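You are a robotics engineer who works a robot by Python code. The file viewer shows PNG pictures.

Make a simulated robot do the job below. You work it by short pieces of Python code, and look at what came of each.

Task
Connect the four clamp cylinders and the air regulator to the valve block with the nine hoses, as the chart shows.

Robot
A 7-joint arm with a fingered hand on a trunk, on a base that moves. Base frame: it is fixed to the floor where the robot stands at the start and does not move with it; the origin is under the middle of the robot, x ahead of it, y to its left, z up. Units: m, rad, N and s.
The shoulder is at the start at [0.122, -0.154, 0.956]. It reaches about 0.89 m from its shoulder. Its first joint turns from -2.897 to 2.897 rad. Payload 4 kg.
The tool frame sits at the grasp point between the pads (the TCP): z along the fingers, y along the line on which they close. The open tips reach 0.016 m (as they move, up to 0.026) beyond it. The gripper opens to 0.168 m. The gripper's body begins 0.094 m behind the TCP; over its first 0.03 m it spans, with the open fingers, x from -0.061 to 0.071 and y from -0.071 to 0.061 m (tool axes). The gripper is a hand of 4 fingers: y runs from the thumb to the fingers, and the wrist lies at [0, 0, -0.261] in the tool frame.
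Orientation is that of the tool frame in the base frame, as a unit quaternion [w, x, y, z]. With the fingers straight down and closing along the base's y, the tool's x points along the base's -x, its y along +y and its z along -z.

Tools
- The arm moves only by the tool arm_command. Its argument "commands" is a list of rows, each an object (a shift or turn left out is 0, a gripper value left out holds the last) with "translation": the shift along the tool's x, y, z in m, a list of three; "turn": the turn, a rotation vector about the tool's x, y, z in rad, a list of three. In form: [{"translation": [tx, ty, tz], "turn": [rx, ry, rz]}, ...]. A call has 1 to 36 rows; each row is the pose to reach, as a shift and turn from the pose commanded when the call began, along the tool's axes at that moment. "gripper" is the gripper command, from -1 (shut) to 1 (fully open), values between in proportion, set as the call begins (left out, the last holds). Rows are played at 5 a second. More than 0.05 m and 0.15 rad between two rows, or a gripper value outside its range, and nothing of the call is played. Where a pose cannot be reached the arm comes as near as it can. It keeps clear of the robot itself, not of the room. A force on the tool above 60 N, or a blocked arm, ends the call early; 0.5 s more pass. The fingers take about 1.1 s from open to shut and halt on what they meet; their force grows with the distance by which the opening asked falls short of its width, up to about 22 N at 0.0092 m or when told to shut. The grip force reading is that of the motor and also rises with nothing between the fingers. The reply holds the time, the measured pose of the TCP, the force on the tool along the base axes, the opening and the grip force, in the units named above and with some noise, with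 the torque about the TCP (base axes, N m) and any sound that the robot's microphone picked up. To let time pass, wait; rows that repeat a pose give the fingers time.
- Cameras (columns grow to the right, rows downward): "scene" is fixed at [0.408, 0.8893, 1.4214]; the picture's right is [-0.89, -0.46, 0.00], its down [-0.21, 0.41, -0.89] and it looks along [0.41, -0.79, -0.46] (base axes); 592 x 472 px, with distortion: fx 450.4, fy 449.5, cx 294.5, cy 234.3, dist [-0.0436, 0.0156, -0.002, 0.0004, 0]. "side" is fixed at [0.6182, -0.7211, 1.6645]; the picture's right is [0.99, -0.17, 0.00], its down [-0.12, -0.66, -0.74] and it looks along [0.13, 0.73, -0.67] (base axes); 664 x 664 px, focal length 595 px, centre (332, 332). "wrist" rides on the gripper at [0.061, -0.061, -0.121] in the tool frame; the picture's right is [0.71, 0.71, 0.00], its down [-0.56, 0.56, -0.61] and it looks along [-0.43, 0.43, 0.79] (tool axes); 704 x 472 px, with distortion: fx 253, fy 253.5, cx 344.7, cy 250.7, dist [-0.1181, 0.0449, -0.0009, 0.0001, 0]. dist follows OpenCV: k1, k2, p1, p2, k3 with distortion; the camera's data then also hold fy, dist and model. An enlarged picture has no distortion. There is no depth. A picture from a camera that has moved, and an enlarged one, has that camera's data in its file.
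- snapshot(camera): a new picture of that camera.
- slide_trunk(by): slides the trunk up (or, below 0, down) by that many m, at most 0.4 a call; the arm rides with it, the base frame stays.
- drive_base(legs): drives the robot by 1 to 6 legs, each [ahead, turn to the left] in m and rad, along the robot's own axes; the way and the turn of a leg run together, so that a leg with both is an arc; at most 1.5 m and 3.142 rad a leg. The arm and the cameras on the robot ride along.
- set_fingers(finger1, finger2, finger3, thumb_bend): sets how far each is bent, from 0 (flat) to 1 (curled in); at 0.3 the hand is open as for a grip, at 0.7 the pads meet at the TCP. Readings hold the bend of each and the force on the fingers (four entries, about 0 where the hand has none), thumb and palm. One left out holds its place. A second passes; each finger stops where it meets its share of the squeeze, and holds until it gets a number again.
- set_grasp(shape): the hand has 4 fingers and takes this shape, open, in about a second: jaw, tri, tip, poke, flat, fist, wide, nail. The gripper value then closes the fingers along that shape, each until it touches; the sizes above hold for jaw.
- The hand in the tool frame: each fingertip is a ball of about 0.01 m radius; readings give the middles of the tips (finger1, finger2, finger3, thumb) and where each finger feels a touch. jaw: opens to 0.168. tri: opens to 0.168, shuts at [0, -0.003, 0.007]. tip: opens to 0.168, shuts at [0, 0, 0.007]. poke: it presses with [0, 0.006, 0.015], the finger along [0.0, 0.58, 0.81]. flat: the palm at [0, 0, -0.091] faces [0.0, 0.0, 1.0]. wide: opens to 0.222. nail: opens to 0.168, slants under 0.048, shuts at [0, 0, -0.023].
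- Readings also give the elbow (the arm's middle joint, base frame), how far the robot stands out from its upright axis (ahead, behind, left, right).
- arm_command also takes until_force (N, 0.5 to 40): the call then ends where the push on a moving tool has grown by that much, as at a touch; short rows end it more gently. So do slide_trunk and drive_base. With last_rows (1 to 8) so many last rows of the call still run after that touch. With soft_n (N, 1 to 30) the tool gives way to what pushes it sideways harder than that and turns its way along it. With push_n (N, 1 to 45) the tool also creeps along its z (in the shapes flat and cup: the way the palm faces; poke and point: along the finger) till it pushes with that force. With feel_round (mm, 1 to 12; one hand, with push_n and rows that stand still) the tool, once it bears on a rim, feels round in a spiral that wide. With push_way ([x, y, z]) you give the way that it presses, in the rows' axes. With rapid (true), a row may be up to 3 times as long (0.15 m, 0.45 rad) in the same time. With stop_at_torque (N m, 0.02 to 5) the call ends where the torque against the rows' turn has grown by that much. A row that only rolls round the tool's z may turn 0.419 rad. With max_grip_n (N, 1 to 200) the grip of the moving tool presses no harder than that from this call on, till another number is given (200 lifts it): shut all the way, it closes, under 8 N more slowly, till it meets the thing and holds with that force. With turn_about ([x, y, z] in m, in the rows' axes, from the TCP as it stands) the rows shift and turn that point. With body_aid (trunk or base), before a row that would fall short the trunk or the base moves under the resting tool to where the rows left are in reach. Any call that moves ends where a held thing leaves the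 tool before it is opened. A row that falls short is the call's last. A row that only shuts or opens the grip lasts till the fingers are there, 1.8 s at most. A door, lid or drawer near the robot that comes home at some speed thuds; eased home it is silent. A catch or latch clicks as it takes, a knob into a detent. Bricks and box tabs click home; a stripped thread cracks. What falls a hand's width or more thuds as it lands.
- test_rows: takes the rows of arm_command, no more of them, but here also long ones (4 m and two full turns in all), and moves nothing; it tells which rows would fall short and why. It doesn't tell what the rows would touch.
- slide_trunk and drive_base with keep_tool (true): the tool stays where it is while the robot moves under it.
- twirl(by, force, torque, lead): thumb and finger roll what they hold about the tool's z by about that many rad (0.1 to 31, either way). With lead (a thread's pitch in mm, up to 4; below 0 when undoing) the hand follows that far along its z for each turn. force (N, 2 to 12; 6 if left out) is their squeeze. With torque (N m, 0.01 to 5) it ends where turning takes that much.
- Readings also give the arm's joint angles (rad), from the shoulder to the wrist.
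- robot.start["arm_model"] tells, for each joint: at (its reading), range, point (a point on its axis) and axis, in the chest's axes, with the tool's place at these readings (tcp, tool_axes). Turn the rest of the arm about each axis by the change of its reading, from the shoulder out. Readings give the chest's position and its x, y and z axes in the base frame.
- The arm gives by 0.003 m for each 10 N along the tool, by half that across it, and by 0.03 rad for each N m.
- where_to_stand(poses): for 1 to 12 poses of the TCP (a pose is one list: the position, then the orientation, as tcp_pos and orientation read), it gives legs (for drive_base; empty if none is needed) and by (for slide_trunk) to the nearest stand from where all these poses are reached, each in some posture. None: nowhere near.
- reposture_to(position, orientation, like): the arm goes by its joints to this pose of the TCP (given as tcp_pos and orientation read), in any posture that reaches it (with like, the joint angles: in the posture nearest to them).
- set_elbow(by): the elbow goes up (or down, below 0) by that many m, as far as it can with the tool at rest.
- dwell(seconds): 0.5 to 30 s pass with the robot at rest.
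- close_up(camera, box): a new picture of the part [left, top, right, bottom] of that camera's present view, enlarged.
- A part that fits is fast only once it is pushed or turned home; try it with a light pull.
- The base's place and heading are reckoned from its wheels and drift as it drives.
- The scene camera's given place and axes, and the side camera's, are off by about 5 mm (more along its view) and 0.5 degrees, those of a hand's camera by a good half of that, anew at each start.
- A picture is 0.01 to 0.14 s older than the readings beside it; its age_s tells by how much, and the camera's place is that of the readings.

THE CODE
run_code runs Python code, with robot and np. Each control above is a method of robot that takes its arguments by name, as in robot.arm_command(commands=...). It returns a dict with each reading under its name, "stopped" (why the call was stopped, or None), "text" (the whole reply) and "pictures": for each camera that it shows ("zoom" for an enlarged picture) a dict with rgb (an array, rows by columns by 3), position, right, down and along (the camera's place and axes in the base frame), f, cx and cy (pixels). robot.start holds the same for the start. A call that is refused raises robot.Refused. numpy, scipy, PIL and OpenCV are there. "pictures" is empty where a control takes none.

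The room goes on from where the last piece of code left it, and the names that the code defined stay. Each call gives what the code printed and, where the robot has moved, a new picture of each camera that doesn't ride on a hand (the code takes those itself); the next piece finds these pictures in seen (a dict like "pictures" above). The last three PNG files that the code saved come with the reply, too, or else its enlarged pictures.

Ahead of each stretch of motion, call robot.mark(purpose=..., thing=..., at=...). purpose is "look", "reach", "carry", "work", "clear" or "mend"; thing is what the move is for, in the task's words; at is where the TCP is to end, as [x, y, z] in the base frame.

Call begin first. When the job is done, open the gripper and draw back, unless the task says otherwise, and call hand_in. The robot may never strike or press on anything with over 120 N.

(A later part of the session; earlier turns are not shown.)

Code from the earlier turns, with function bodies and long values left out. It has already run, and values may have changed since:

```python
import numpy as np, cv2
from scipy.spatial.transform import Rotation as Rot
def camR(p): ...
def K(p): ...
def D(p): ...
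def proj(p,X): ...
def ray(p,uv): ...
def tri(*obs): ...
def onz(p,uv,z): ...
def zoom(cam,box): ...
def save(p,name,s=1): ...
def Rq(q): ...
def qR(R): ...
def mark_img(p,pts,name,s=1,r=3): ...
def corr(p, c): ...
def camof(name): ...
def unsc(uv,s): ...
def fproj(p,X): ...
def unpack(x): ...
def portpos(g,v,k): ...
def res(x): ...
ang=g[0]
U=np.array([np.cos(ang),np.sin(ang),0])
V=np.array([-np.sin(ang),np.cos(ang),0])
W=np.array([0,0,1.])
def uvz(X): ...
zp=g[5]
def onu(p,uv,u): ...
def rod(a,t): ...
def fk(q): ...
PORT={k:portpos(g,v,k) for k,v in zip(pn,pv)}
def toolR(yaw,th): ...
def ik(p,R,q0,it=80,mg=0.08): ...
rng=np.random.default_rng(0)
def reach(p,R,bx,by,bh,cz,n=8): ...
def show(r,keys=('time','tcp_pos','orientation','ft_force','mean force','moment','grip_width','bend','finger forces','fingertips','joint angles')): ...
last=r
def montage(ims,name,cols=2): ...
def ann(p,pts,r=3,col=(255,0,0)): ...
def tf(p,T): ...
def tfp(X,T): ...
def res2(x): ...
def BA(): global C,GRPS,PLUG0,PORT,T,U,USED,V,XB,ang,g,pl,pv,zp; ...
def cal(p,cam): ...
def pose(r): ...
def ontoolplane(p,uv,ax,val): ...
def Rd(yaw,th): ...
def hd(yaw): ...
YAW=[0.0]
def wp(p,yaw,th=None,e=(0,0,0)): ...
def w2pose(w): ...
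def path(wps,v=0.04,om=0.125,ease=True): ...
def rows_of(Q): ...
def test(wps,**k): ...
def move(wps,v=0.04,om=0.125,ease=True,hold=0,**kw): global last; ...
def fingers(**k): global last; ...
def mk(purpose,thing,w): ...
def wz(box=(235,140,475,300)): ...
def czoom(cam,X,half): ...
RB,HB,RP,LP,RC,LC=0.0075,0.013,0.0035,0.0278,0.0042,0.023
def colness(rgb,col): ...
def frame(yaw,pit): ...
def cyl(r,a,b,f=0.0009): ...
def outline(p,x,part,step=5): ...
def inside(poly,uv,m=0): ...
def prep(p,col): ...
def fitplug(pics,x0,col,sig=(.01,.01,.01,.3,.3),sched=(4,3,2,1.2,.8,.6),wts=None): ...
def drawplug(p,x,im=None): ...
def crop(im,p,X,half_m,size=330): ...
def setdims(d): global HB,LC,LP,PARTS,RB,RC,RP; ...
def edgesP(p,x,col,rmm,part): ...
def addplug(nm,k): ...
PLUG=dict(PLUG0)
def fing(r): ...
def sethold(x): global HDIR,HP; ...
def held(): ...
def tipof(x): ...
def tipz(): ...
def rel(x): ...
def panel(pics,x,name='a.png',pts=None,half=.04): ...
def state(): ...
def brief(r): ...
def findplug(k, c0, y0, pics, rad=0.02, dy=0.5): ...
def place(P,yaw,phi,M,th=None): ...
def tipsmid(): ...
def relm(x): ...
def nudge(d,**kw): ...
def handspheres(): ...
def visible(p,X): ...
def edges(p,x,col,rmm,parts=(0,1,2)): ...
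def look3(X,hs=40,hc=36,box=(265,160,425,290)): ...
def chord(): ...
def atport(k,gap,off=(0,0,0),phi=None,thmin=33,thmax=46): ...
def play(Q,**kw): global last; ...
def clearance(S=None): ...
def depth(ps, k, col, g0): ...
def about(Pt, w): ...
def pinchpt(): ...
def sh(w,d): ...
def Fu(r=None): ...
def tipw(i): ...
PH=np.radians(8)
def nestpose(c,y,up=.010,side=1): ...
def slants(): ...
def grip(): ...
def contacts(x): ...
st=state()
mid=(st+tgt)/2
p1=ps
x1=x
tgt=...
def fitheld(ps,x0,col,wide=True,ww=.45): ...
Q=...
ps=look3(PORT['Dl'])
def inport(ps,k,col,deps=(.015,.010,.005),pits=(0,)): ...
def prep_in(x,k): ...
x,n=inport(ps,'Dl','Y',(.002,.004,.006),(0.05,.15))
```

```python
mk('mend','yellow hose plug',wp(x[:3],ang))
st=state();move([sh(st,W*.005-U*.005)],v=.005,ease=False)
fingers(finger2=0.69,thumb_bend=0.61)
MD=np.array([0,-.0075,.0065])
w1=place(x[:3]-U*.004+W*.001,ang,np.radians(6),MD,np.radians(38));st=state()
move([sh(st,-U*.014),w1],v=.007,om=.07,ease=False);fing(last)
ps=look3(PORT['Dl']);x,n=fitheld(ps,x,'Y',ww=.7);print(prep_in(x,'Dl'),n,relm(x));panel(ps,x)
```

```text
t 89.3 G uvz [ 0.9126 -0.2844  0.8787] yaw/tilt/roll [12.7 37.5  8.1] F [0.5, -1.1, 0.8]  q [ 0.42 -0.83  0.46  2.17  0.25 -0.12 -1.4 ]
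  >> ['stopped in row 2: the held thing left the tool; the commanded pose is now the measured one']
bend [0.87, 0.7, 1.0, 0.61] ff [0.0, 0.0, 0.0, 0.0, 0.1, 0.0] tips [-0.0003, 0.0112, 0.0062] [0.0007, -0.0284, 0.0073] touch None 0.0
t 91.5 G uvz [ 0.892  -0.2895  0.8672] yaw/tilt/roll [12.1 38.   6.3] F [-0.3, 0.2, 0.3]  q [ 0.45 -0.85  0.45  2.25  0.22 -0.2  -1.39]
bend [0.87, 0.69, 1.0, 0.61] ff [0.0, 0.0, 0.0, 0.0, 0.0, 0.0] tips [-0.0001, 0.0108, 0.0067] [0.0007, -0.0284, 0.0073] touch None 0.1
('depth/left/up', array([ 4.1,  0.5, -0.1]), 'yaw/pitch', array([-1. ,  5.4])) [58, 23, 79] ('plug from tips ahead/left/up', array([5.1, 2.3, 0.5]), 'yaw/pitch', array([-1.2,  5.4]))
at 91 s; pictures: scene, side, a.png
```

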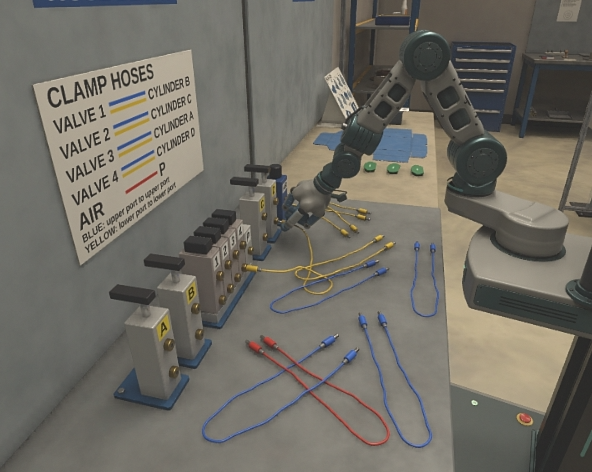

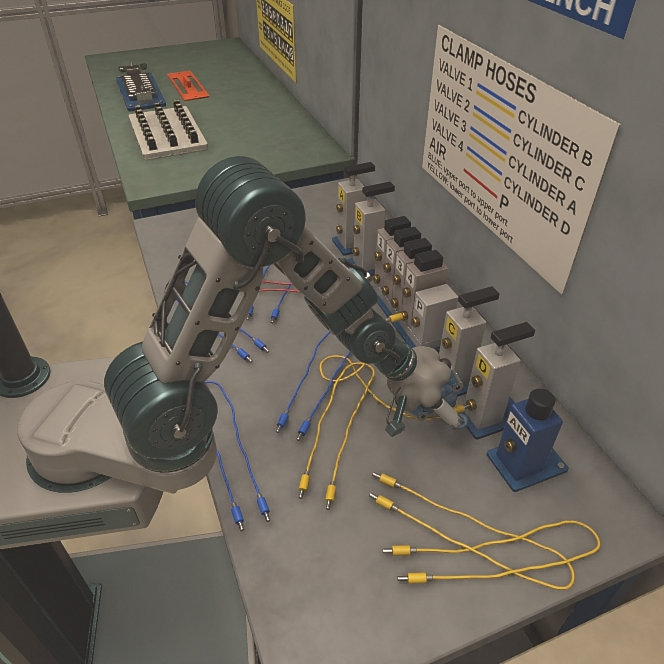

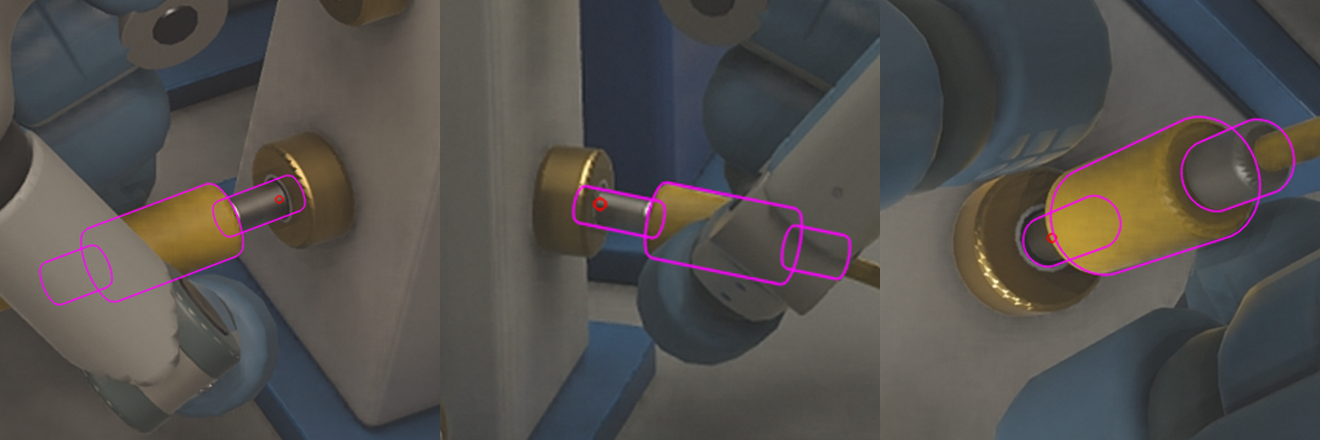

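```python
mk('work','yellow hose plug',wp(PORT['Dl']-U*.018,ang))
fingers(finger2=0.80,thumb_bend=0.672);brief(last);grip();print(Fu())
ps=look3(PORT['Dl']);x,n=fitheld(ps,x,'Y',ww=.7);print(prep_in(x,'Dl'),n,relm(x));sethold(x)
d0=uvz(tipof(x)-PORT['Dl'])[0]
Q=[atport('Dl',-g_,thmin=33) for g_ in np.r_[d0+.0005,np.linspace(d0+.003,.0215,6)]]
play(Q,until_force=22.);grip();print(Fu(),clearance())
ps=look3(PORT['Dl']);x,n=inport(ps,'Dl','Y');print(prep_in(x,'Dl'),n,relm(x));panel(ps,x)
```

```text
bend [0.87, 0.7, 1.0, 0.68] ff [0.0, 13.1, 0.0, 0.1, 14.7, 0.0] tips [-0.0009, 0.0102, 0.0068] [0.0002, -0.0163, 0.0078] touch [None, [-0.0009, 0.004, 0.0052], None, [0.0, -0.0103, 0.0085]] 14.2
t 92.5 G uvz [ 0.8914 -0.2894  0.8685] yaw/tilt/roll [11.9 38.   6.3] F [-2.0, -1.2, 0.5] [-0.71, -0.68, -0.01] q [ 0.45 -0.85  0.45  2.26  0.22 -0.2  -1.39]
  ff 13.1 14.7 bend 0.7 0.68 slant [38, 36] sep 26.5 chord 14.7 tips [[10.2, 6.8], [-16.3, 7.8]] touch-tip [[0.0, -6.2, -1.6], [-0.2, 6.0, 0.7]]
[-0.8 -0.5 -0. ]
('depth/left/up', array([ 3.3,  0.3, -0. ]), 'yaw/pitch', array([-8.5,  4.8])) [50, 25, 12] ('plug from tips ahead/left/up', array([ 4.6, -0.1,  0.3]), 'yaw/pitch', array([-8.4,  4.8]))
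Traceback (most recent call last):
  File "code67", line 7, in <module>
    play(Q,until_force=22.);grip();print(Fu(),clearance())
    ~~~~^^^^^^^^^^^^^^^^^^^
  File "code46", line 4, in play
    last=robot.arm_command(commands=rows_of(Q),**kw);YAW[0]=Q[-1][3];brief(last);return last
Refused: row 1 steps farther than a row can; nothing moved
at 93 s; pictures: scene, side, 290_zoom.png, 291_zoom.png, 292_zoom.png
```

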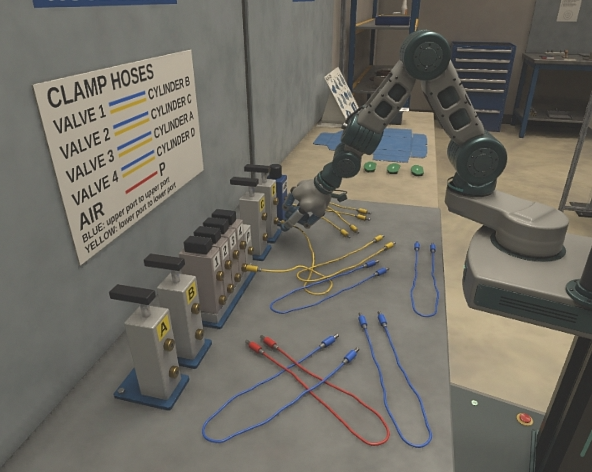

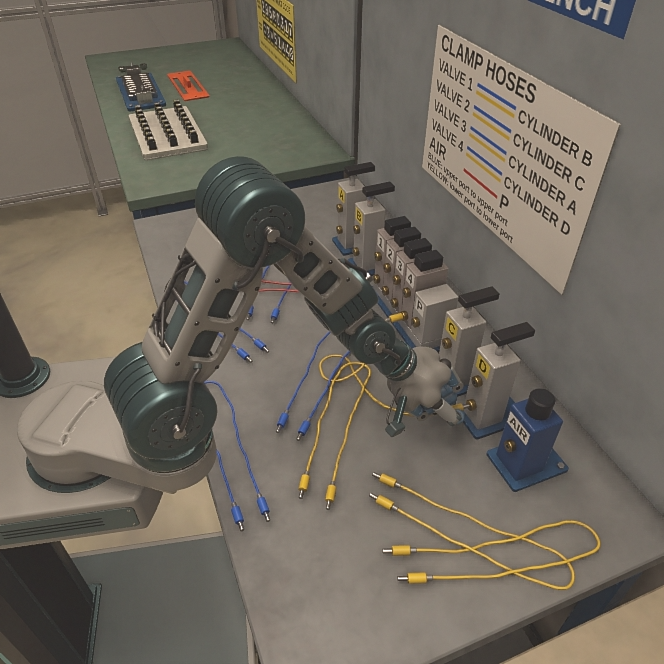

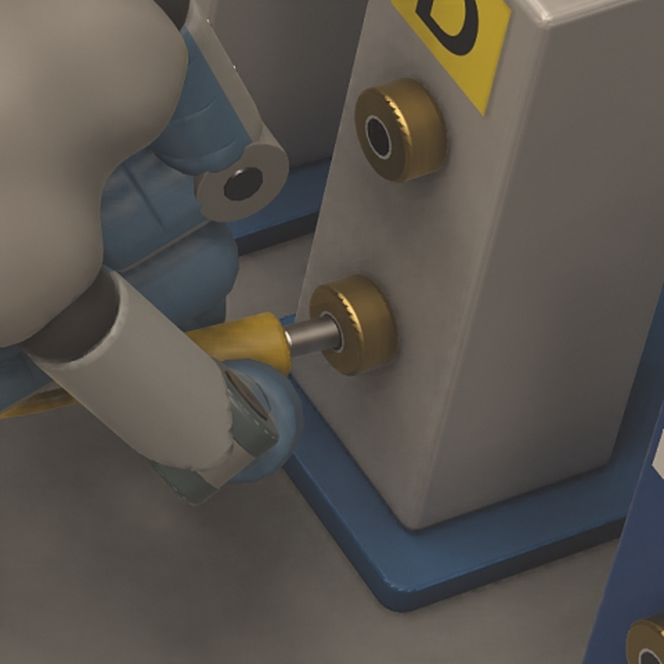

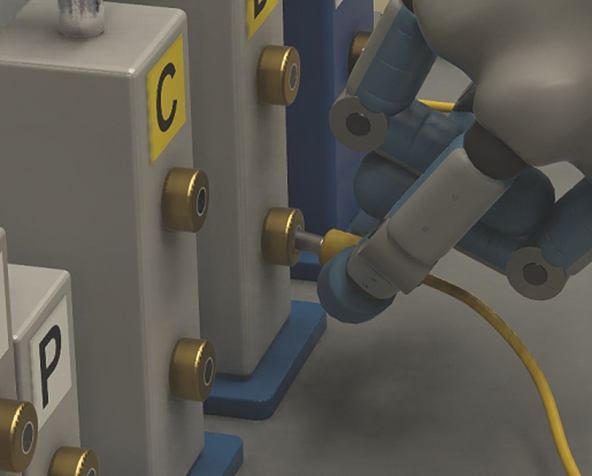

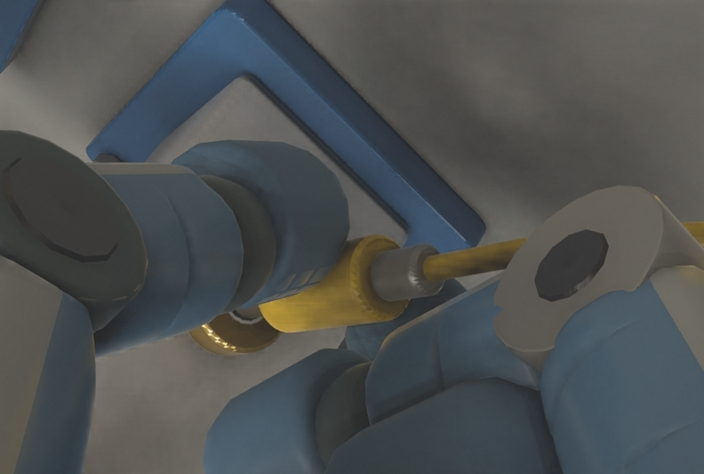

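```python
def dens(Q,om=.14,v=.045):
    out=[];prev=state()
    for w in Q:
        a,b=w2pose(prev),w2pose(w);k=int(np.ceil(max(np.linalg.norm(a[0]-b[0])/v,np.linalg.norm(Rot.from_matrix(a[1].T@b[1]).as_rotvec())/om,1e-6)))
        out+=[prev+(w-prev)*(i+1)/k for i in range(k)];prev=w
    return out
def play(Q,**kw):
    global last
    Q=dens(Q);last=robot.arm_command(commands=rows_of(Q),**kw);YAW[0]=Q[-1][3];brief(last);return last
play(Q,until_force=22.);grip();print(Fu(),clearance())
ps=look3(PORT['Dl']);x,n=inport(ps,'Dl','Y');print(prep_in(x,'Dl'),n,relm(x));panel(ps,x)
```

```text
t 95.1 G uvz [ 0.9065 -0.2944  0.8699] yaw/tilt/roll [20.6 33.   6.1] F [-10.1, -1.1, 0.7]  q [ 0.51 -0.79  0.48  2.1   0.06 -0.02 -1.65]
  ff 7.4 4.8 bend 0.69 0.67 slant [39, 36] sep 27.2 chord 13.8 tips [[10.3, 5.9], [-16.9, 7.4]] touch-tip [[0.1, -6.1, 0.9], [0.7, 7.3, 0.3]]
[-10.1   1.    0.7] [('Du', 2, 2, np.float64(-3.1)), ('Dl', 3, 0, np.float64(2.0)), ('face', 2, 2, np.float64(7.4))]
('depth/left/up', array([10.3,  1. , -0.8]), 'yaw/pitch', array([ 2.7, -1.3])) [17, 10, 70] ('plug from tips ahead/left/up', array([-3.9,  1.1,  0.6]), 'yaw/pitch', array([-5.9, -1.3]))
at 95 s; pictures: scene, side, a.png
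```

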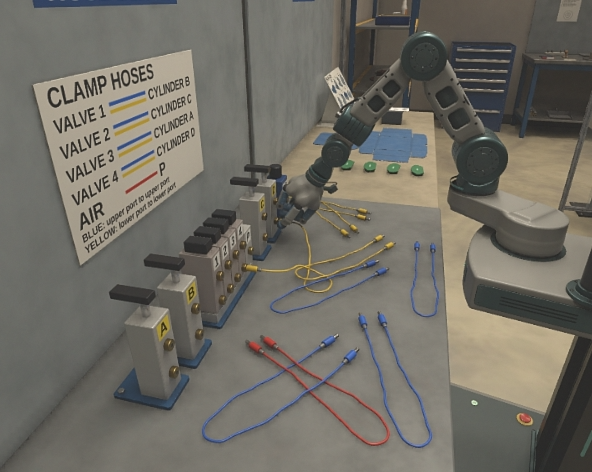

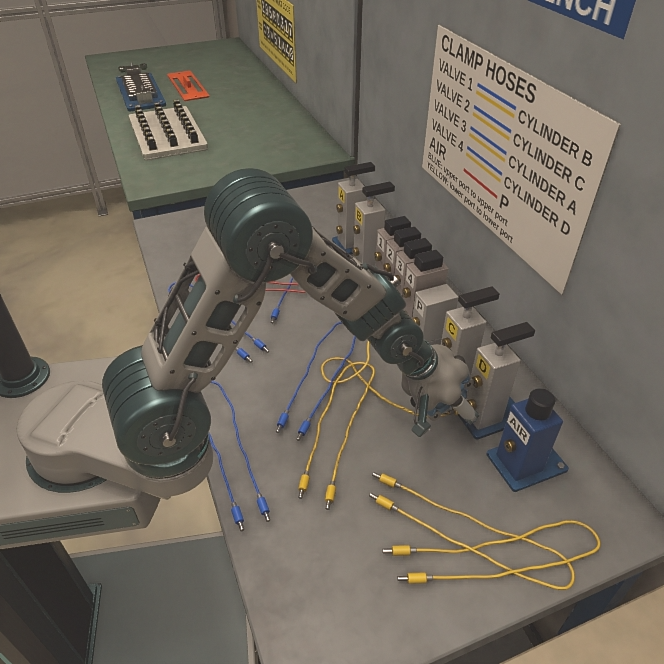

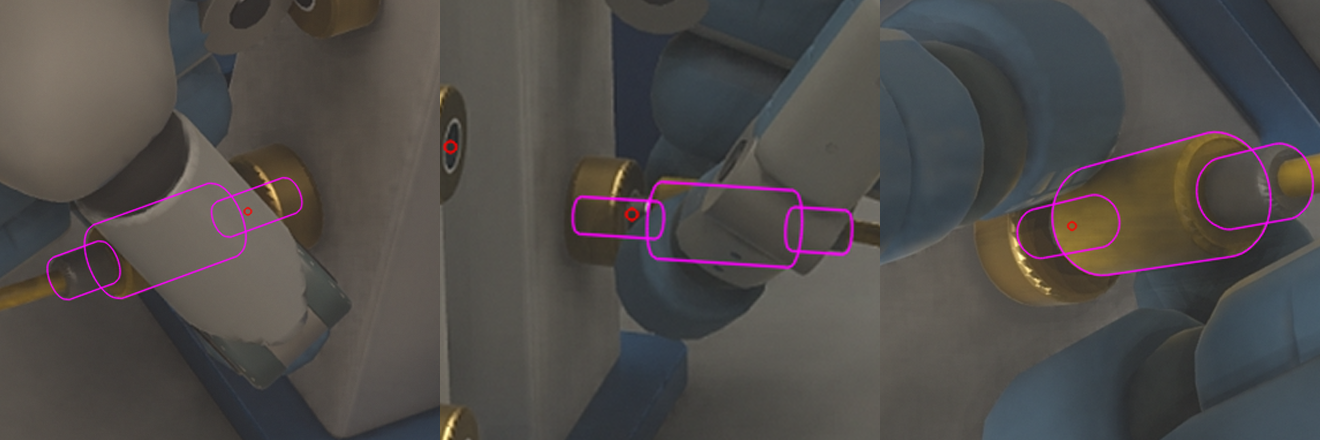

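```python
def collarpose(k,dep,M,phi=0.,th=None,back=.0095):
    return place(PORT[k]+U*(dep-LP-HB-back)+W*.001,ang,phi,M,np.radians(39) if th is None else th)
fingers(finger2=0.675,thumb_bend=0.645)
MC=np.array([0,-.003,.007]);w1=collarpose('Dl',.010,MC)
move([w1],v=.012,om=.1,ease=False)
fingers(finger2=0.74,thumb_bend=0.71);grip();print(Fu())
ps=look3(PORT['Dl']-U*.02);x,n=inport(ps,'Dl','Y');print(prep_in(x,'Dl'),n,relm(x),contacts(x));panel(ps,x)
```

```text
bend [0.87, 0.67, 1.0, 0.63] ff [0.0, 0.0, 9.3, 0.0, 0.0, 0.1] tips [0.0002, 0.0145, 0.0056] [-0.0001, -0.0272, 0.0086] touch [None, None, [-0.043, -0.0038, -0.0365], None] 4.5
t 97.3 G uvz [ 0.8817 -0.297   0.8746] yaw/tilt/roll [11.1 38.6 -0.6] F [0.3, 0.7, 0.3]  q [ 0.56 -0.84  0.42  2.27  0.04 -0.22 -1.51]
bend [0.87, 0.71, 1.0, 0.73] ff [0.0, 9.7, 0.0, 0.0, 13.2, 0.0] tips [0.0, 0.0085, 0.0047] [-0.0002, -0.0053, 0.0045] touch [None, [0.0005, 0.0065, 0.014], None, [-0.0018, -0.0038, 0.0142]] 12.0
  ff 9.7 13.2 bend 0.71 0.73 slant [41, 42] sep 13.8 chord 10.6 tips [[8.5, 4.7], [-5.3, 4.5]] touch-tip [[0.5, -2.0, 9.3], [-1.6, 1.5, 9.7]]
[-0.4 -0.3  1.2]
('depth/left/up', array([10. ,  0.3,  0.5]), 'yaw/pitch', array([-0.8,  4.2])) [51, 31, 1] ('plug from tips ahead/left/up', array([20.4, -1.1, -8.9]), 'yaw/pitch', array([0. , 4.2])) [{'ax': (-14.8), 'rad': (6.5), 'ang': 21}, {'ax': (-12.8), 'rad': (5.5), 'ang': 39}]
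at 99 s; pictures: scene, side, a.png
```

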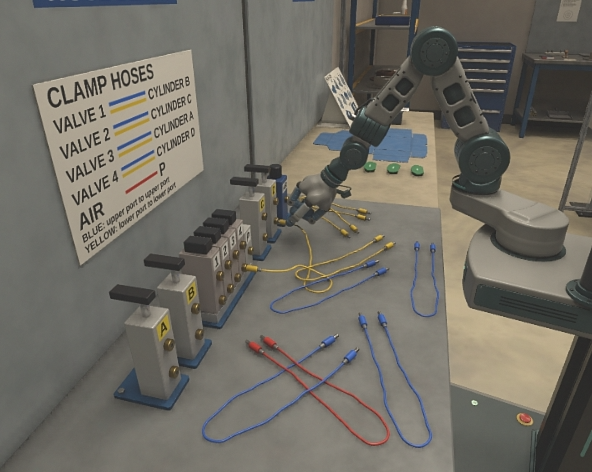

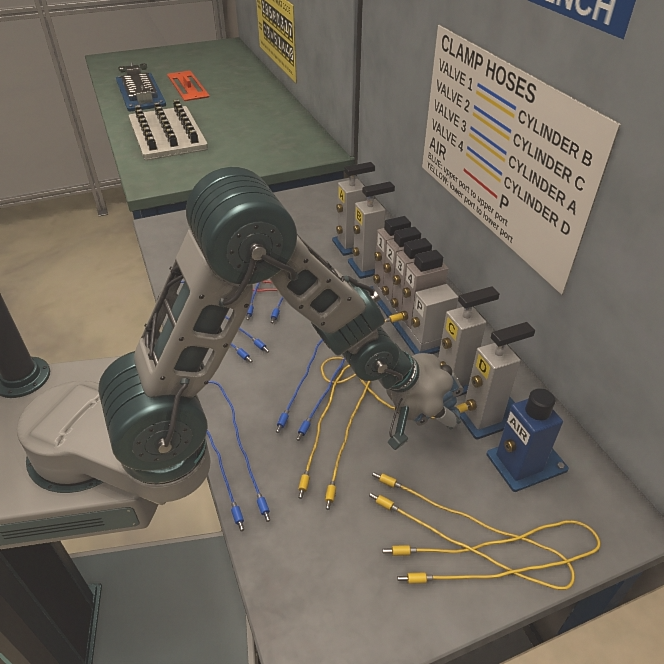

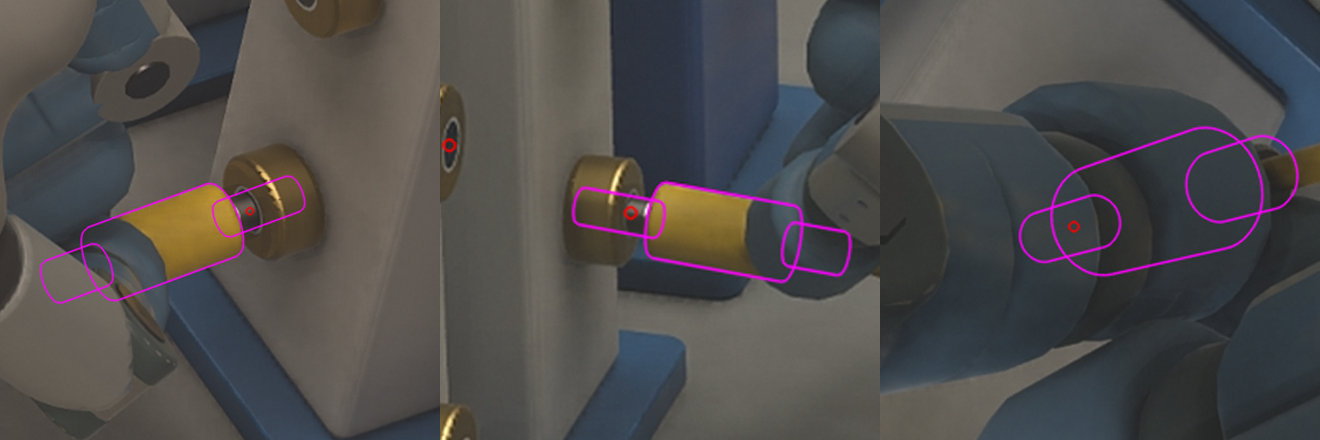

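```python
def grip(): 
    t=last.get('touch') or [None]*4;tp_=last['fingertips']
    print('  ff',last['finger forces'],'bend',last['bend'],'slant',slants(),'sep',round(tipsmid()[2]*1e3,1),'chord',chord(),'tips',[np.round(np.array(tp_[i][1:])*1e3,1).tolist() for i in(1,3)],'touch-tip',[None if t[i] is None else np.round((np.array(t[i])-tp_[i])*1e3,1).tolist() for i in(1,3)])
def fingers(**k):
    global last
    last=robot.set_fingers(**k);grip();return last
CMD=[None]
def base():
    if CMD[0] is not None and np.linalg.norm(last.get('mean force',last['ft_force']))>2.5: return CMD[0]
    return pose(last)
def rows_of(Q):
    p0,R0=base();out=[]
    for w in Q:
        p,R=w2pose(w);out.append({'translation':[float(a) for a in R0.T@(p-p0)],'turn':[float(a) for a in Rot.from_matrix(R0.T@R).as_rotvec()]})
    return out
def send(Q,**kw):
    global last
    last=robot.arm_command(commands=rows_of(Q),**kw);YAW[0]=Q[-1][3];CMD[0]=None if last['stopped'] else w2pose(Q[-1]);return last
def play(Q,**kw):
    send(dens(Q),**kw);brief(last);return last
def move(wps,v=0.04,om=0.125,ease=True,hold=0,**kw):
    Q=path(wps,v,om,ease)
    if hold: Q=np.r_[Q,[Q[-1]]*hold]
    for ch in np.array_split(Q,int(np.ceil(len(Q)/36))):
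        send(ch,**kw)
        if last['stopped']: break
    brief(last);return last
fingers(finger2=0.67,thumb_bend=0.665)
ps=look3(PORT['Dl']-U*.02);x,n=inport(ps,'Dl','Y',(.010,),(0,.07));print(prep_in(x,'Dl'),n,relm(x))
def collarpose(x,M,phi=0.,th=None,back=.0095):
    return place(x[:3]-frame(x[3],x[4])[:,0]*(HB+back)+W*.0005,ang,phi,M,np.radians(39) if th is None else th)
move([collarpose(x,np.array([0,0,.006]))],v=.006,ease=False)
ps=look3(PORT['Dl']-U*.02);x,n=inport(ps,'Dl','Y',(.010,),(0,.07));print(prep_in(x,'Dl'),n,relm(x))
fingers(finger2=0.72,thumb_bend=0.72);print(Fu())
ps=look3(PORT['Dl']-U*.02);x,n=inport(ps,'Dl','Y',(.010,),(0,.07));print(prep_in(x,'Dl'),n,relm(x),contacts(x));panel(ps,x)
```

```text
ff [0.0, 0.0, 0.0, 0.0, 0.0, 0.0] bend [0.87, 0.67, 1.0, 0.66] slant [37, 36] sep 35.1 chord None tips [[16.3, 6.9], [-18.8, 7.1]] touch-tip [None, None]
('depth/left/up', array([ 9.8,  0.4, -0.7]), 'yaw/pitch', array([-0.3, -0.5])) [54, 26, 37] ('plug from tips ahead/left/up', array([19.2,  0.7, -5.8]), 'yaw/pitch', array([ 0.4, -0.5]))
t 100.5 G uvz [ 0.8794 -0.2966  0.8696] yaw/tilt/roll [11.5 38.7  0.1] F [0.1, 0.3, 0.2]  q [ 0.56 -0.84  0.43  2.28  0.04 -0.25 -1.51]
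('depth/left/up', array([ 9.8, -0.1,  0.4]), 'yaw/pitch', array([-1.6,  2.5])) [76, 37, 36] ('plug from tips ahead/left/up', array([22.6,  1.8,  0.8]), 'yaw/pitch', array([-1.1,  2.5]))
  ff [0.0, 8.2, 0.0, 0.0, 12.2, 0.0] bend [0.87, 0.66, 1.0, 0.71] slant [34, 43] sep 20.2 chord 7.2 tips [[15.6, 9.2], [-3.7, 3.2]] touch-tip [[-1.0, -5.5, -4.1], [-0.9, 6.7, 1.2]]
[-0.3 -1.   0.4]
('depth/left/up', array([ 9.7, -0.1,  0.5]), 'yaw/pitch', array([-3.8,  1.4])) [55, 38, 3] ('plug from tips ahead/left/up', array([22.3, -2.6,  1.9]), 'yaw/pitch', array([-3.3,  1.4])) [{'ax': (-21.8), 'rad': (5.5), 'ang': 6}, {'ax': (-22.8), 'rad': (1.7), 'ang': 16}]
at 102 s; pictures: scene, side, a.png
```

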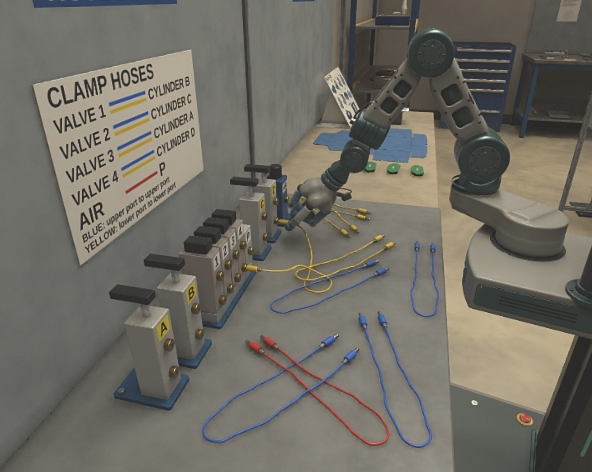

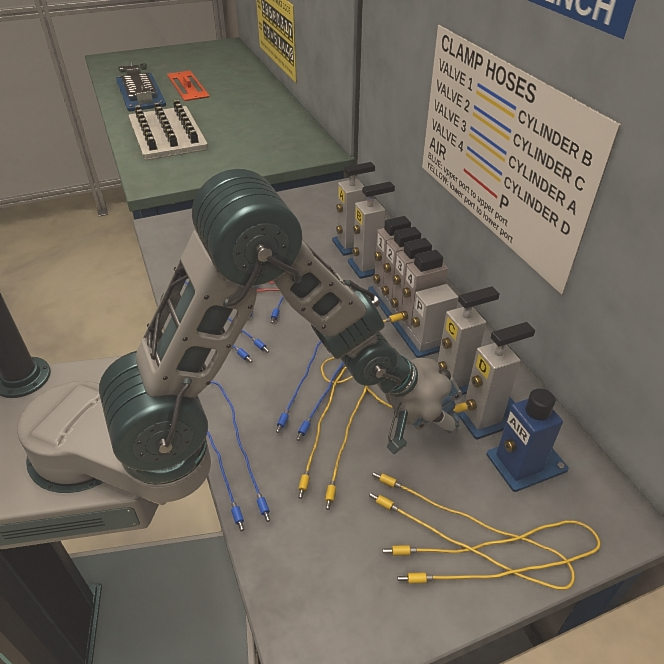

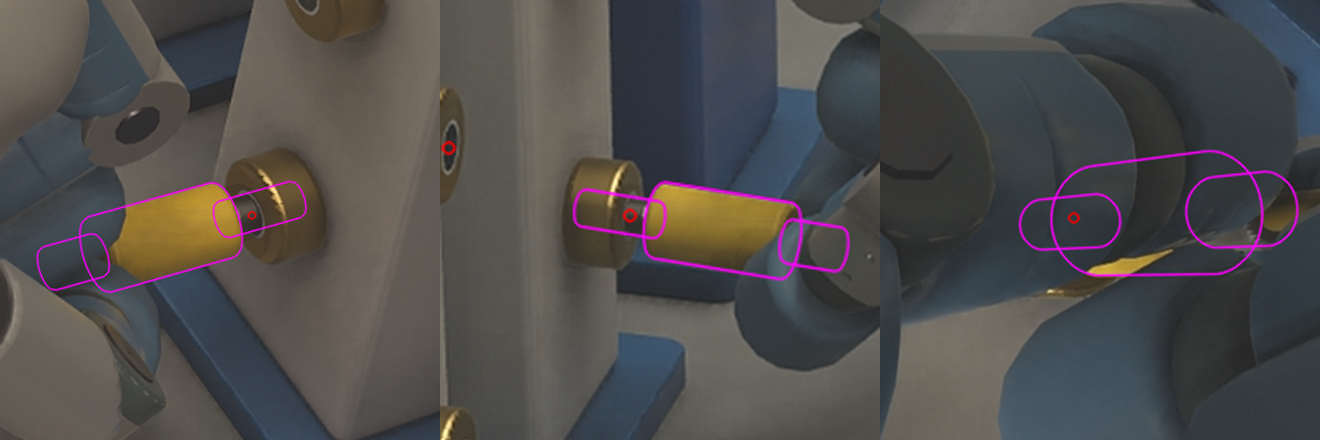

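```python
st=sh(state(),-V*.003+W*.001)
play([sh(st,U*d_) for d_ in(.001,.004,.007,.010,.013,.016)],until_force=24.);grip();print(Fu(),clearance())
ps=look3(PORT['Dl']-U*.02);x,n=inport(ps,'Dl','Y');print(prep_in(x,'Dl'),n,relm(x),contacts(x));panel(ps,x)
```

```text
t 103.5 G uvz [ 0.8873 -0.2954  0.8663] yaw/tilt/roll [12.4 38.   0.2] F [-15.8, 0.3, 0.8]  q [ 0.56 -0.82  0.46  2.23  0.02 -0.22 -1.54]
  ff [0.0, 18.3, 0.1, 0.0, 5.9, 0.0] bend [0.87, 0.7, 1.0, 0.7] slant [40, 35] sep 20.6 chord 11.6 tips [[8.9, 5.8], [-11.5, 8.5]] touch-tip [[-5.1, -3.5, 1.6], [-5.8, 5.3, -1.2]]
[-15.4   3.6   0.8] [('face', 3, 0, np.float64(30.3))]
('depth/left/up', array([12.1,  0.3,  0.7]), 'yaw/pitch', array([ 1.2, -0.9])) [52, 36, 13] ('plug from tips ahead/left/up', array([16.9, -0.6,  6.2]), 'yaw/pitch', array([ 0.7, -0.9])) [{'ax': (-12.7), 'rad': (8.2), 'ang': -25}, {'ax': (-12.6), 'rad': (5.3), 'ang': -37}]
at 103 s; pictures: scene, side, a.png
```

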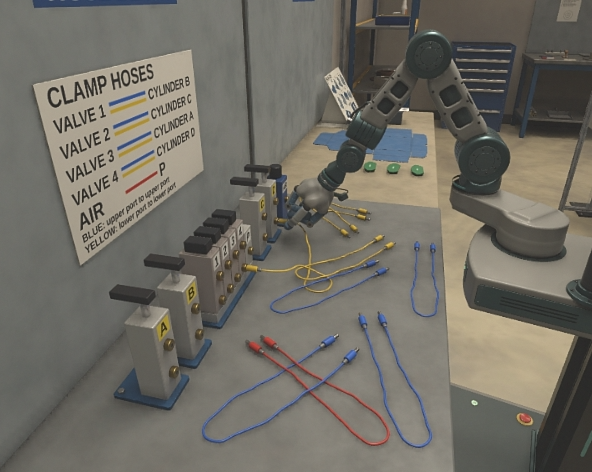

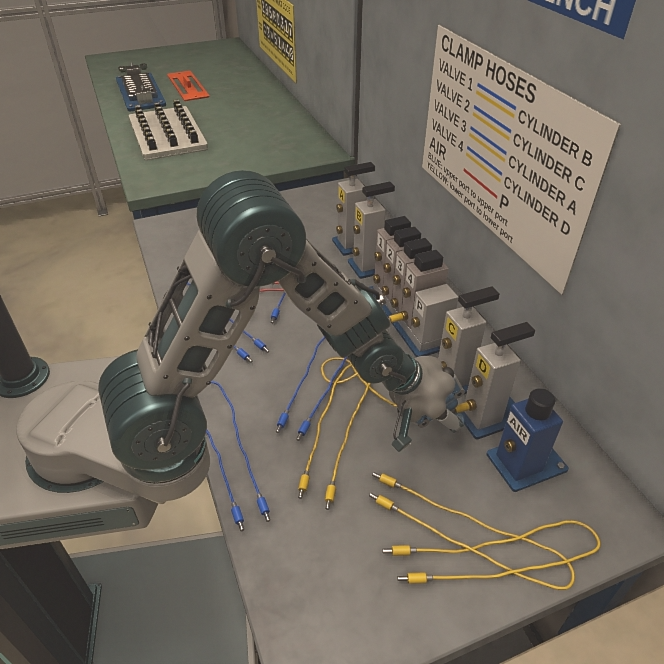

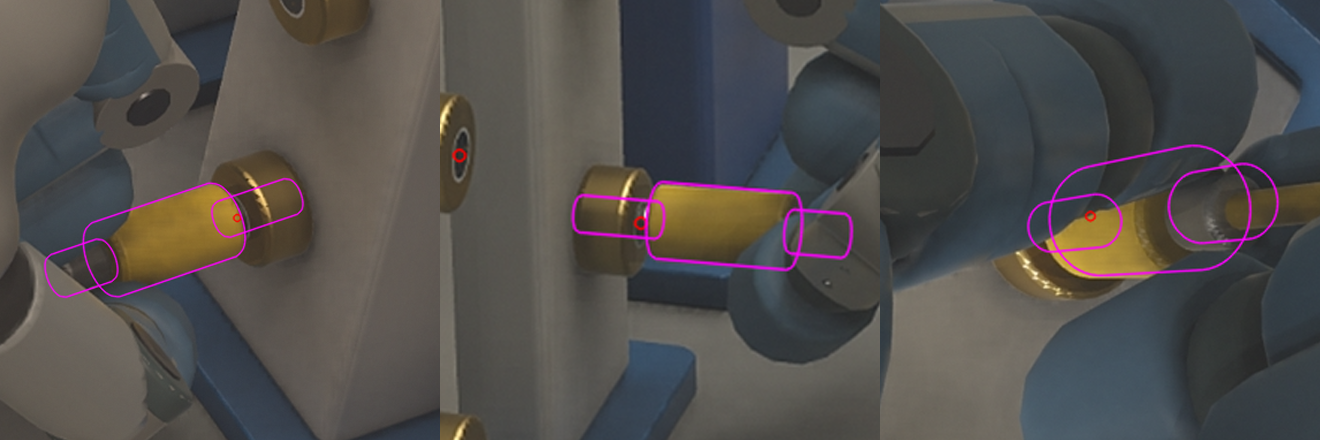

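```python
w0_=sh(st,U*.016)
play([sh(w0_,U*.002+W*.002),sh(w0_,U*.004+W*.003),sh(w0_,U*.006+W*.004)],until_force=14.);grip();print(Fu(),clearance())
ps=look3(PORT['Dl']-U*.02);x,n=inport(ps,'Dl','Y');print(prep_in(x,'Dl'),n,relm(x),contacts(x));panel(ps,x)
```

```text
t 104.3 G uvz [ 0.8909 -0.3019  0.8634] yaw/tilt/roll [12.3 37.4  0.5] F [-17.9, -4.8, -10.0]  q [ 0.56 -0.81  0.47  2.21  0.03 -0.19 -1.54]
  >> ['heard: snap']
  ff [0.1, 14.7, 0.0, 0.1, 15.5, 0.0] bend [0.87, 0.68, 1.0, 0.75] slant [35, 45] sep 15.9 chord 9.6 tips [[12.4, 8.8], [-2.0, 2.2]] touch-tip [[-5.1, -1.6, -4.1], [-5.8, 3.3, 1.0]]
[-18.5  -1.  -10. ] [('face', 1, 0, np.float64(26.7))]
('depth/left/up', array([14.6,  0.3,  0.3]), 'yaw/pitch', array([-0.6, -3.4])) [49, 30, 0] ('plug from tips ahead/left/up', array([16.8,  0.3,  8.6]), 'yaw/pitch', array([-0.9, -3.4])) [{'ax': (-13.2), 'rad': (7.7), 'ang': -49}, {'ax': (-14.0), 'rad': (6.4), 'ang': -46}]
at 104 s; pictures: scene, side, a.png
```

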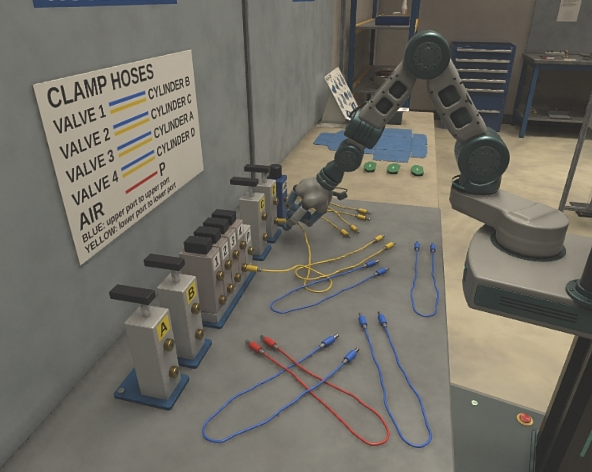

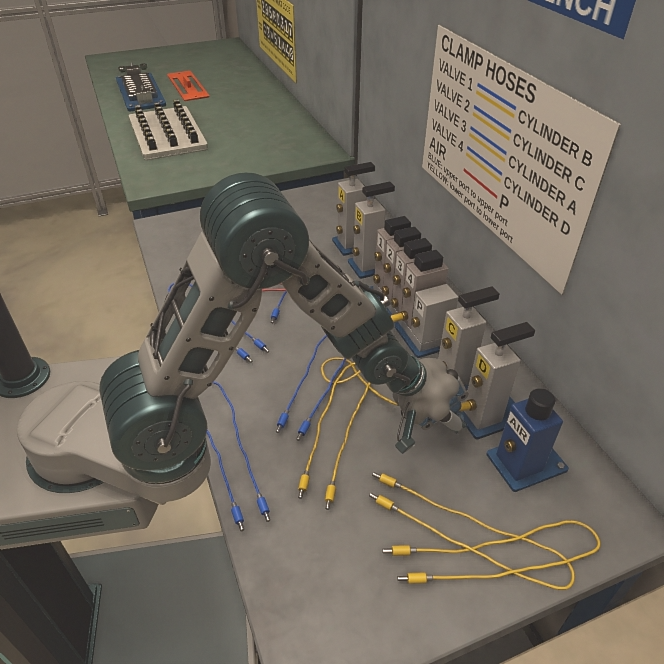

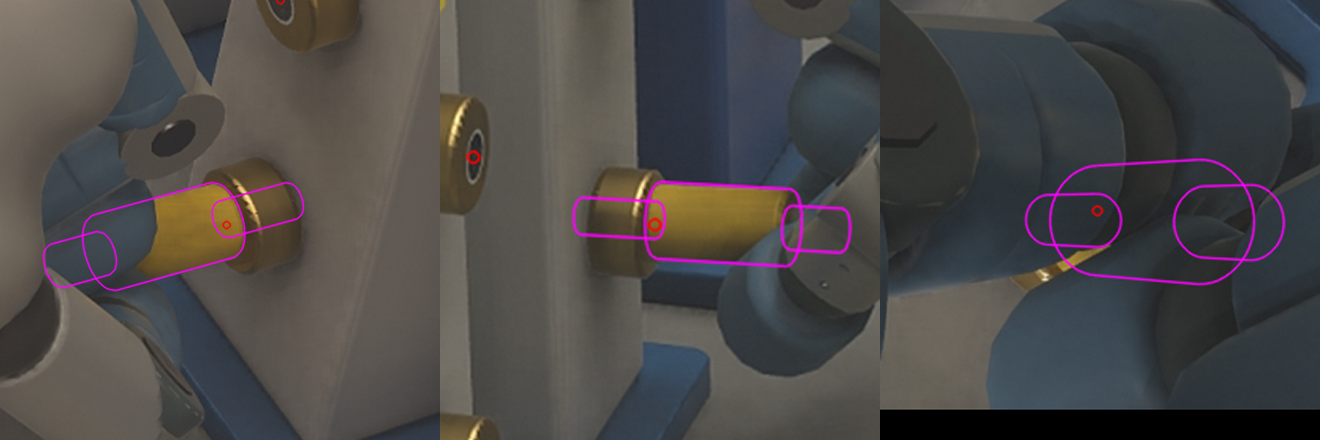

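```python
st=state();play([sh(st,-U*.001)])
fingers(finger2=0.73,thumb_bend=0.60)
MK=np.array([0,-.0105,.0045])
def corner(xc,back=.0045,up=.001,th=39):
    return place(xc[:3]-frame(xc[3],xc[4])[:,0]*(HB+back)+W*up,ang,PH,MK,np.radians(th))
xs=np.r_[PORT['Dl']-U*HB,ang,0]
move([corner(xs,back=0.0)],v=.008,om=.1,ease=False);print(clearance())
ps=look3(PORT['Dl']-U*.02);x,n=inport(ps,'Dl','Y',(.0148,));print(prep_in(x,'Dl'),n,relm(x))
fingers(finger2=0.80,thumb_bend=0.68);print(Fu())
ps=look3(PORT['Dl']-U*.02);x,n=inport(ps,'Dl','Y',(.0148,));print(prep_in(x,'Dl'),n,relm(x),contacts(x))
st=state();play([sh(st,-U*.003)]*3);grip();print('pull',Fu())
ps=look3(PORT['Dl']-U*.02);x,n=inport(ps,'Dl','Y',(.0148,.011));print(prep_in(x,'Dl'),n);panel(ps,x)
```

```text
t 105.5 G uvz [ 0.8893 -0.2991  0.86  ] yaw/tilt/roll [12.9 37.4  0.5] F [-1.3, 2.0, -3.8]  q [ 0.56 -0.82  0.48  2.22  0.02 -0.21 -1.55]
  >> ['stopped in row 1: the held thing left the tool; the commanded pose is now the measured one']
  ff [0.0, 7.1, 0.0, 0.0, 0.0, 0.0] bend [0.87, 0.73, 1.0, 0.6] slant [44, 34] sep 34.6 chord None tips [[3.8, 2.6], [-30.6, 6.0]] touch-tip [[-3.7, -1.2, -4.4], None]
t 107.7 G uvz [ 0.8958 -0.287   0.8728] yaw/tilt/roll [11.9 39.   7.9] F [-1.5, 1.9, 0.5]  q [ 0.41 -0.84  0.45  2.26  0.27 -0.21 -1.35]
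[('face', 2, 2, np.float64(23.5))]
('depth/left/up', array([14.4,  0.3,  0. ]), 'yaw/pitch', array([ 1.4, -1.5])) [42, 20, 61] ('plug from tips ahead/left/up', array([14.2,  3. , -5.1]), 'yaw/pitch', array([ 1.4, -1.5]))
  ff [0.0, 14.6, 0.1, 0.0, 15.8, 0.0] bend [0.87, 0.72, 1.0, 0.68] slant [43, 33] sep 27.0 chord 13.9 tips [[7.8, 3.6], [-18.5, 9.6]] touch-tip [[1.0, -7.3, 2.4], [0.5, 5.7, 0.3]]
[-0.7  1.1  1.5]
('depth/left/up', array([14.4,  0.7,  0.6]), 'yaw/pitch', array([1. , 2.7])) [48, 19, 32] ('plug from tips ahead/left/up', array([11.4, -1. , -2.8]), 'yaw/pitch', array([1.2, 2.7])) [{'ax': (-11.7), 'rad': (7.6), 'ang': 21}, {'ax': (-10.7), 'rad': (6.7), 'ang': 10}]
t 109.9 G uvz [ 0.8955 -0.2891  0.8718] yaw/tilt/roll [12.  39.2  8.1] F [4.0, -1.6, 2.4] [4.14, -2.07, 2.83] q [ 0.42 -0.84  0.45  2.27  0.27 -0.22 -1.35]
  ff [0.0, 14.1, 0.1, 0.1, 14.6, 0.0] bend [0.87, 0.71, 1.0, 0.68] slant [43, 34] sep 27.7 chord 13.7 tips [[7.8, 3.6], [-19.4, 8.6]] touch-tip [[0.7, -7.4, 2.6], [0.6, 6.4, 0.2]]
pull [ 3.6 -2.9  2.8]
('depth/left/up', array([14.4,  0.8,  0.8]), 'yaw/pitch', array([-0.1,  3.1])) [48, 19, 35]
at 110 s; pictures: scene, side, a.png
```

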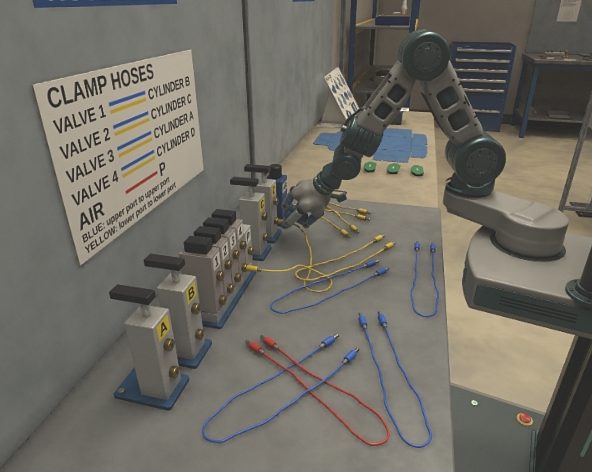

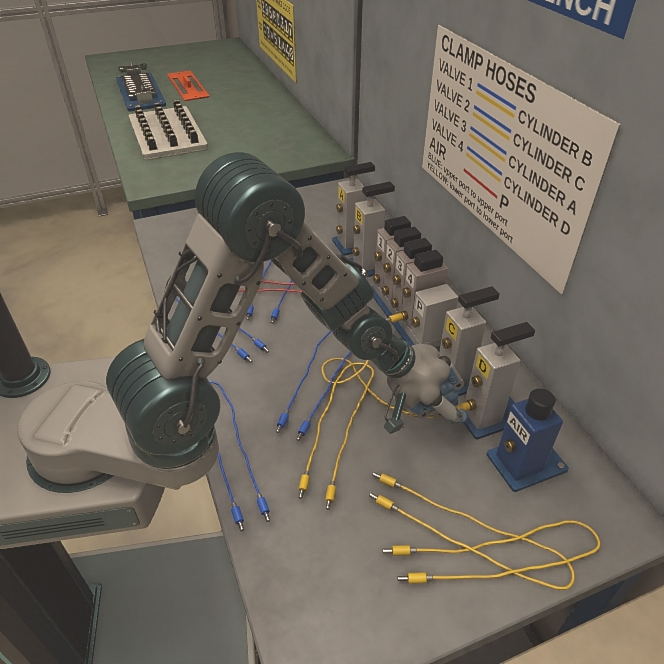

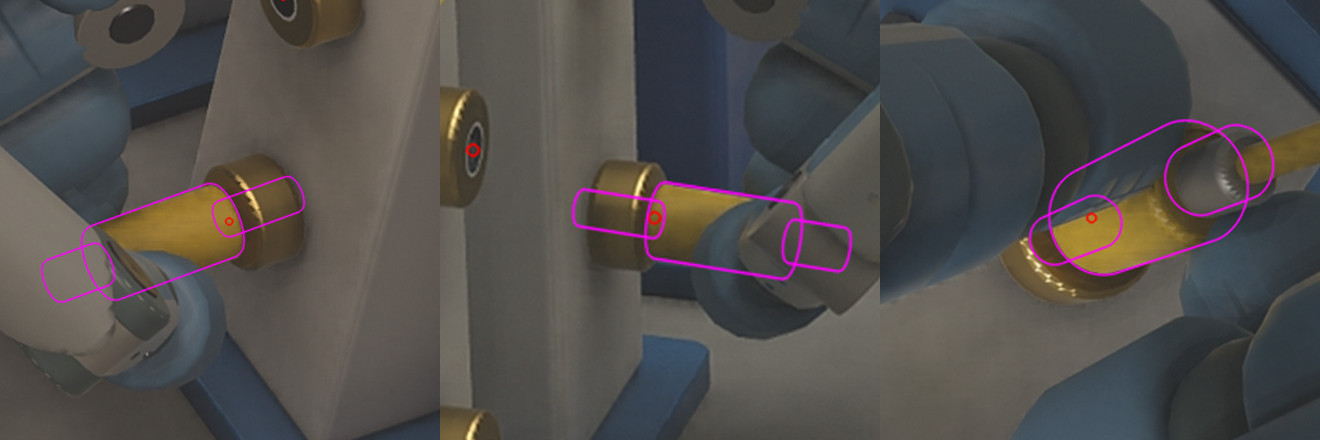

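```python
mk('clear','yellow hose plug',sh(state(),W*.05-U*.03))
fingers(finger2=0.73,thumb_bend=0.55);brief(last)
def chest(): return np.array(last['chest position']),np.array(last['chest axes']).T
def ikw(w,q0,it=100,mg=.03):
    p,R=w2pose(w);cp,cR=chest();return ik(cR.T@(p-cp),cR.T@R,q0,it,mg)
def sols(w,n=30):
    out=[]
    for i in range(n):
        q,ok=ikw(w,np.array([rng.uniform(-1.3,1.3),rng.uniform(-1.5,1.5),.6,1.3,rng.uniform(-1,1),rng.uniform(0,2),rng.uniform(-2.5,2.5)]),60)
        if ok: out.append(q)
    return np.array(out)
for k in('Y3a','Y3b','Y4a','Y4b'):
    c,y=PLUG[k];S=sols(nestpose(c,y-2*np.pi));print(k,len(S));print(S[np.argsort(S[:,0])][::max(1,len(S)//4)].round(2) if len(S) else '')
c,y=PLUG['Y3a'];y-=2*np.pi;pre=nestpose(c,y,.025);st=state()
for thm,hz in((0,.12),(10,.12),(0,.16)):
    wps=[sh(st,W*.05-U*.03),wp([.80,-.15,zp+hz],-.9,np.radians(thm+8)),wp([.78,-.18,zp+hz],-2.3,np.radians(thm)),wp([.78,-.18,zp+hz-.02],y+.3,np.radians(15)),sh(pre,W*.05),pre]
    print(thm,hz,test(wps,om=.145))
```

```text
ff [0.0, 0.1, 0.0, 0.0, 0.0, 0.0] bend [0.87, 0.69, 1.0, 0.54] slant [38, 24] sep 59.0 chord None tips [[12.2, 6.9], [-46.8, 7.7]] touch-tip [None, None]
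t 111.4 G uvz [ 0.8918 -0.2893  0.8706] yaw/tilt/roll [11.8 38.9  8.1] F [0.0, 1.4, 0.4] [-0.14, 1.1, 0.75] q [ 0.42 -0.84  0.44  2.28  0.27 -0.22 -1.35]
Y3a 15
[[-0.74  1.28  1.48  0.4   0.57  1.96  1.13]
 [-0.31  0.7   1.32  0.82  1.43  1.87  0.36]
 [-0.14  0.77  1.04  1.33 -0.83  1.36  2.41]
 [ 0.11  0.43  0.96  1.49 -0.74  1.26  2.38]
 [ 0.56 -0.18  0.99  1.46 -0.88  1.18  2.62]]
Y3b 15
[[-0.51  1.08  1.35  0.7   0.97  1.86  0.75]
 [-0.25  0.74  1.32  0.84  1.44  1.85  0.33]
 [-0.09  0.81  1.02  1.37 -0.76  1.36  2.32]
 [-0.02  0.72  0.99  1.42 -0.72  1.33  2.3 ]
 [ 0.31  0.27  0.92  1.56 -0.71  1.22  2.36]]
Y4a 21
[[-0.3   0.95  1.5   0.36 -0.48  1.98  1.61]
 [ 0.33  0.03  1.11  1.13  0.41  1.58  0.99]
 [ 0.44 -0.17  1.2   0.99  0.86  1.65  0.61]
 [ 0.5  -0.26  1.22  0.97  0.89  1.67  0.6 ]
 [ 0.73 -0.56  1.25  0.88  0.81  1.73  0.73]]
Y4b 25
[[ 0.01  0.63  1.5   0.36 -0.46  1.98  1.6 ]
 [ 0.7  -0.32  1.27  0.81 -0.11  1.75  1.48]
 [ 0.81 -0.48  1.32  0.71  0.08  1.79  1.34]
 [ 0.82 -0.5   1.33  0.69  0.09  1.8   1.33]
 [ 0.85 -0.54  1.35  0.65  0.11  1.82  1.32]]
0 0.12 (33, 'would fall short: row 25, 26, 27 (row 25: joint 5, 7 at its end (1 is at the shoulder); short by 0.002 m and 0.262 rad; another posture of the arm reaches the last pose; with body_aid the robot looks for a place from which the rows are in reach)\nfingertips at the last pose, as now bent (base frame): [[0.792, -0.209, 0.879], [0.781, -0.21, 0.843], [0.828, -0.242, 0.879], [0.821, -0.166, 0.849]]')
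10 0.12 (32, 'would fall short: row 24, 25 (row 24: joint 5, 7 at its end (1 is at the shoulder); short by 0.002 m and 0.314 rad; another posture of the arm reaches the last pose; with body_aid the robot looks for a place from which the rows are in reach)\nfingertips at the last pose, as now bent (base frame): [[0.792, -0.209, 0.879], [0.781, -0.21, 0.843], [0.828, -0.242, 0.879], [0.821, -0.166, 0.849]]')
0 0.16 (33, 'would fall short: row 24, 25, 26, 27 (row 24: joint 5, 7 at its end (1 is at the shoulder); short by 0.002 m and 0.401 rad; another posture of the arm reaches the last pose; with body_aid the robot looks for a place from which the rows are in reach)\nfingertips at the last pose, as now bent (base frame): [[0.792, -0.209, 0.879], [0.781, -0.21, 0.843], [0.828, -0.242, 0.879], [0.821, -0.166, 0.849]]')
at 111 s; pictures: scene, side
```

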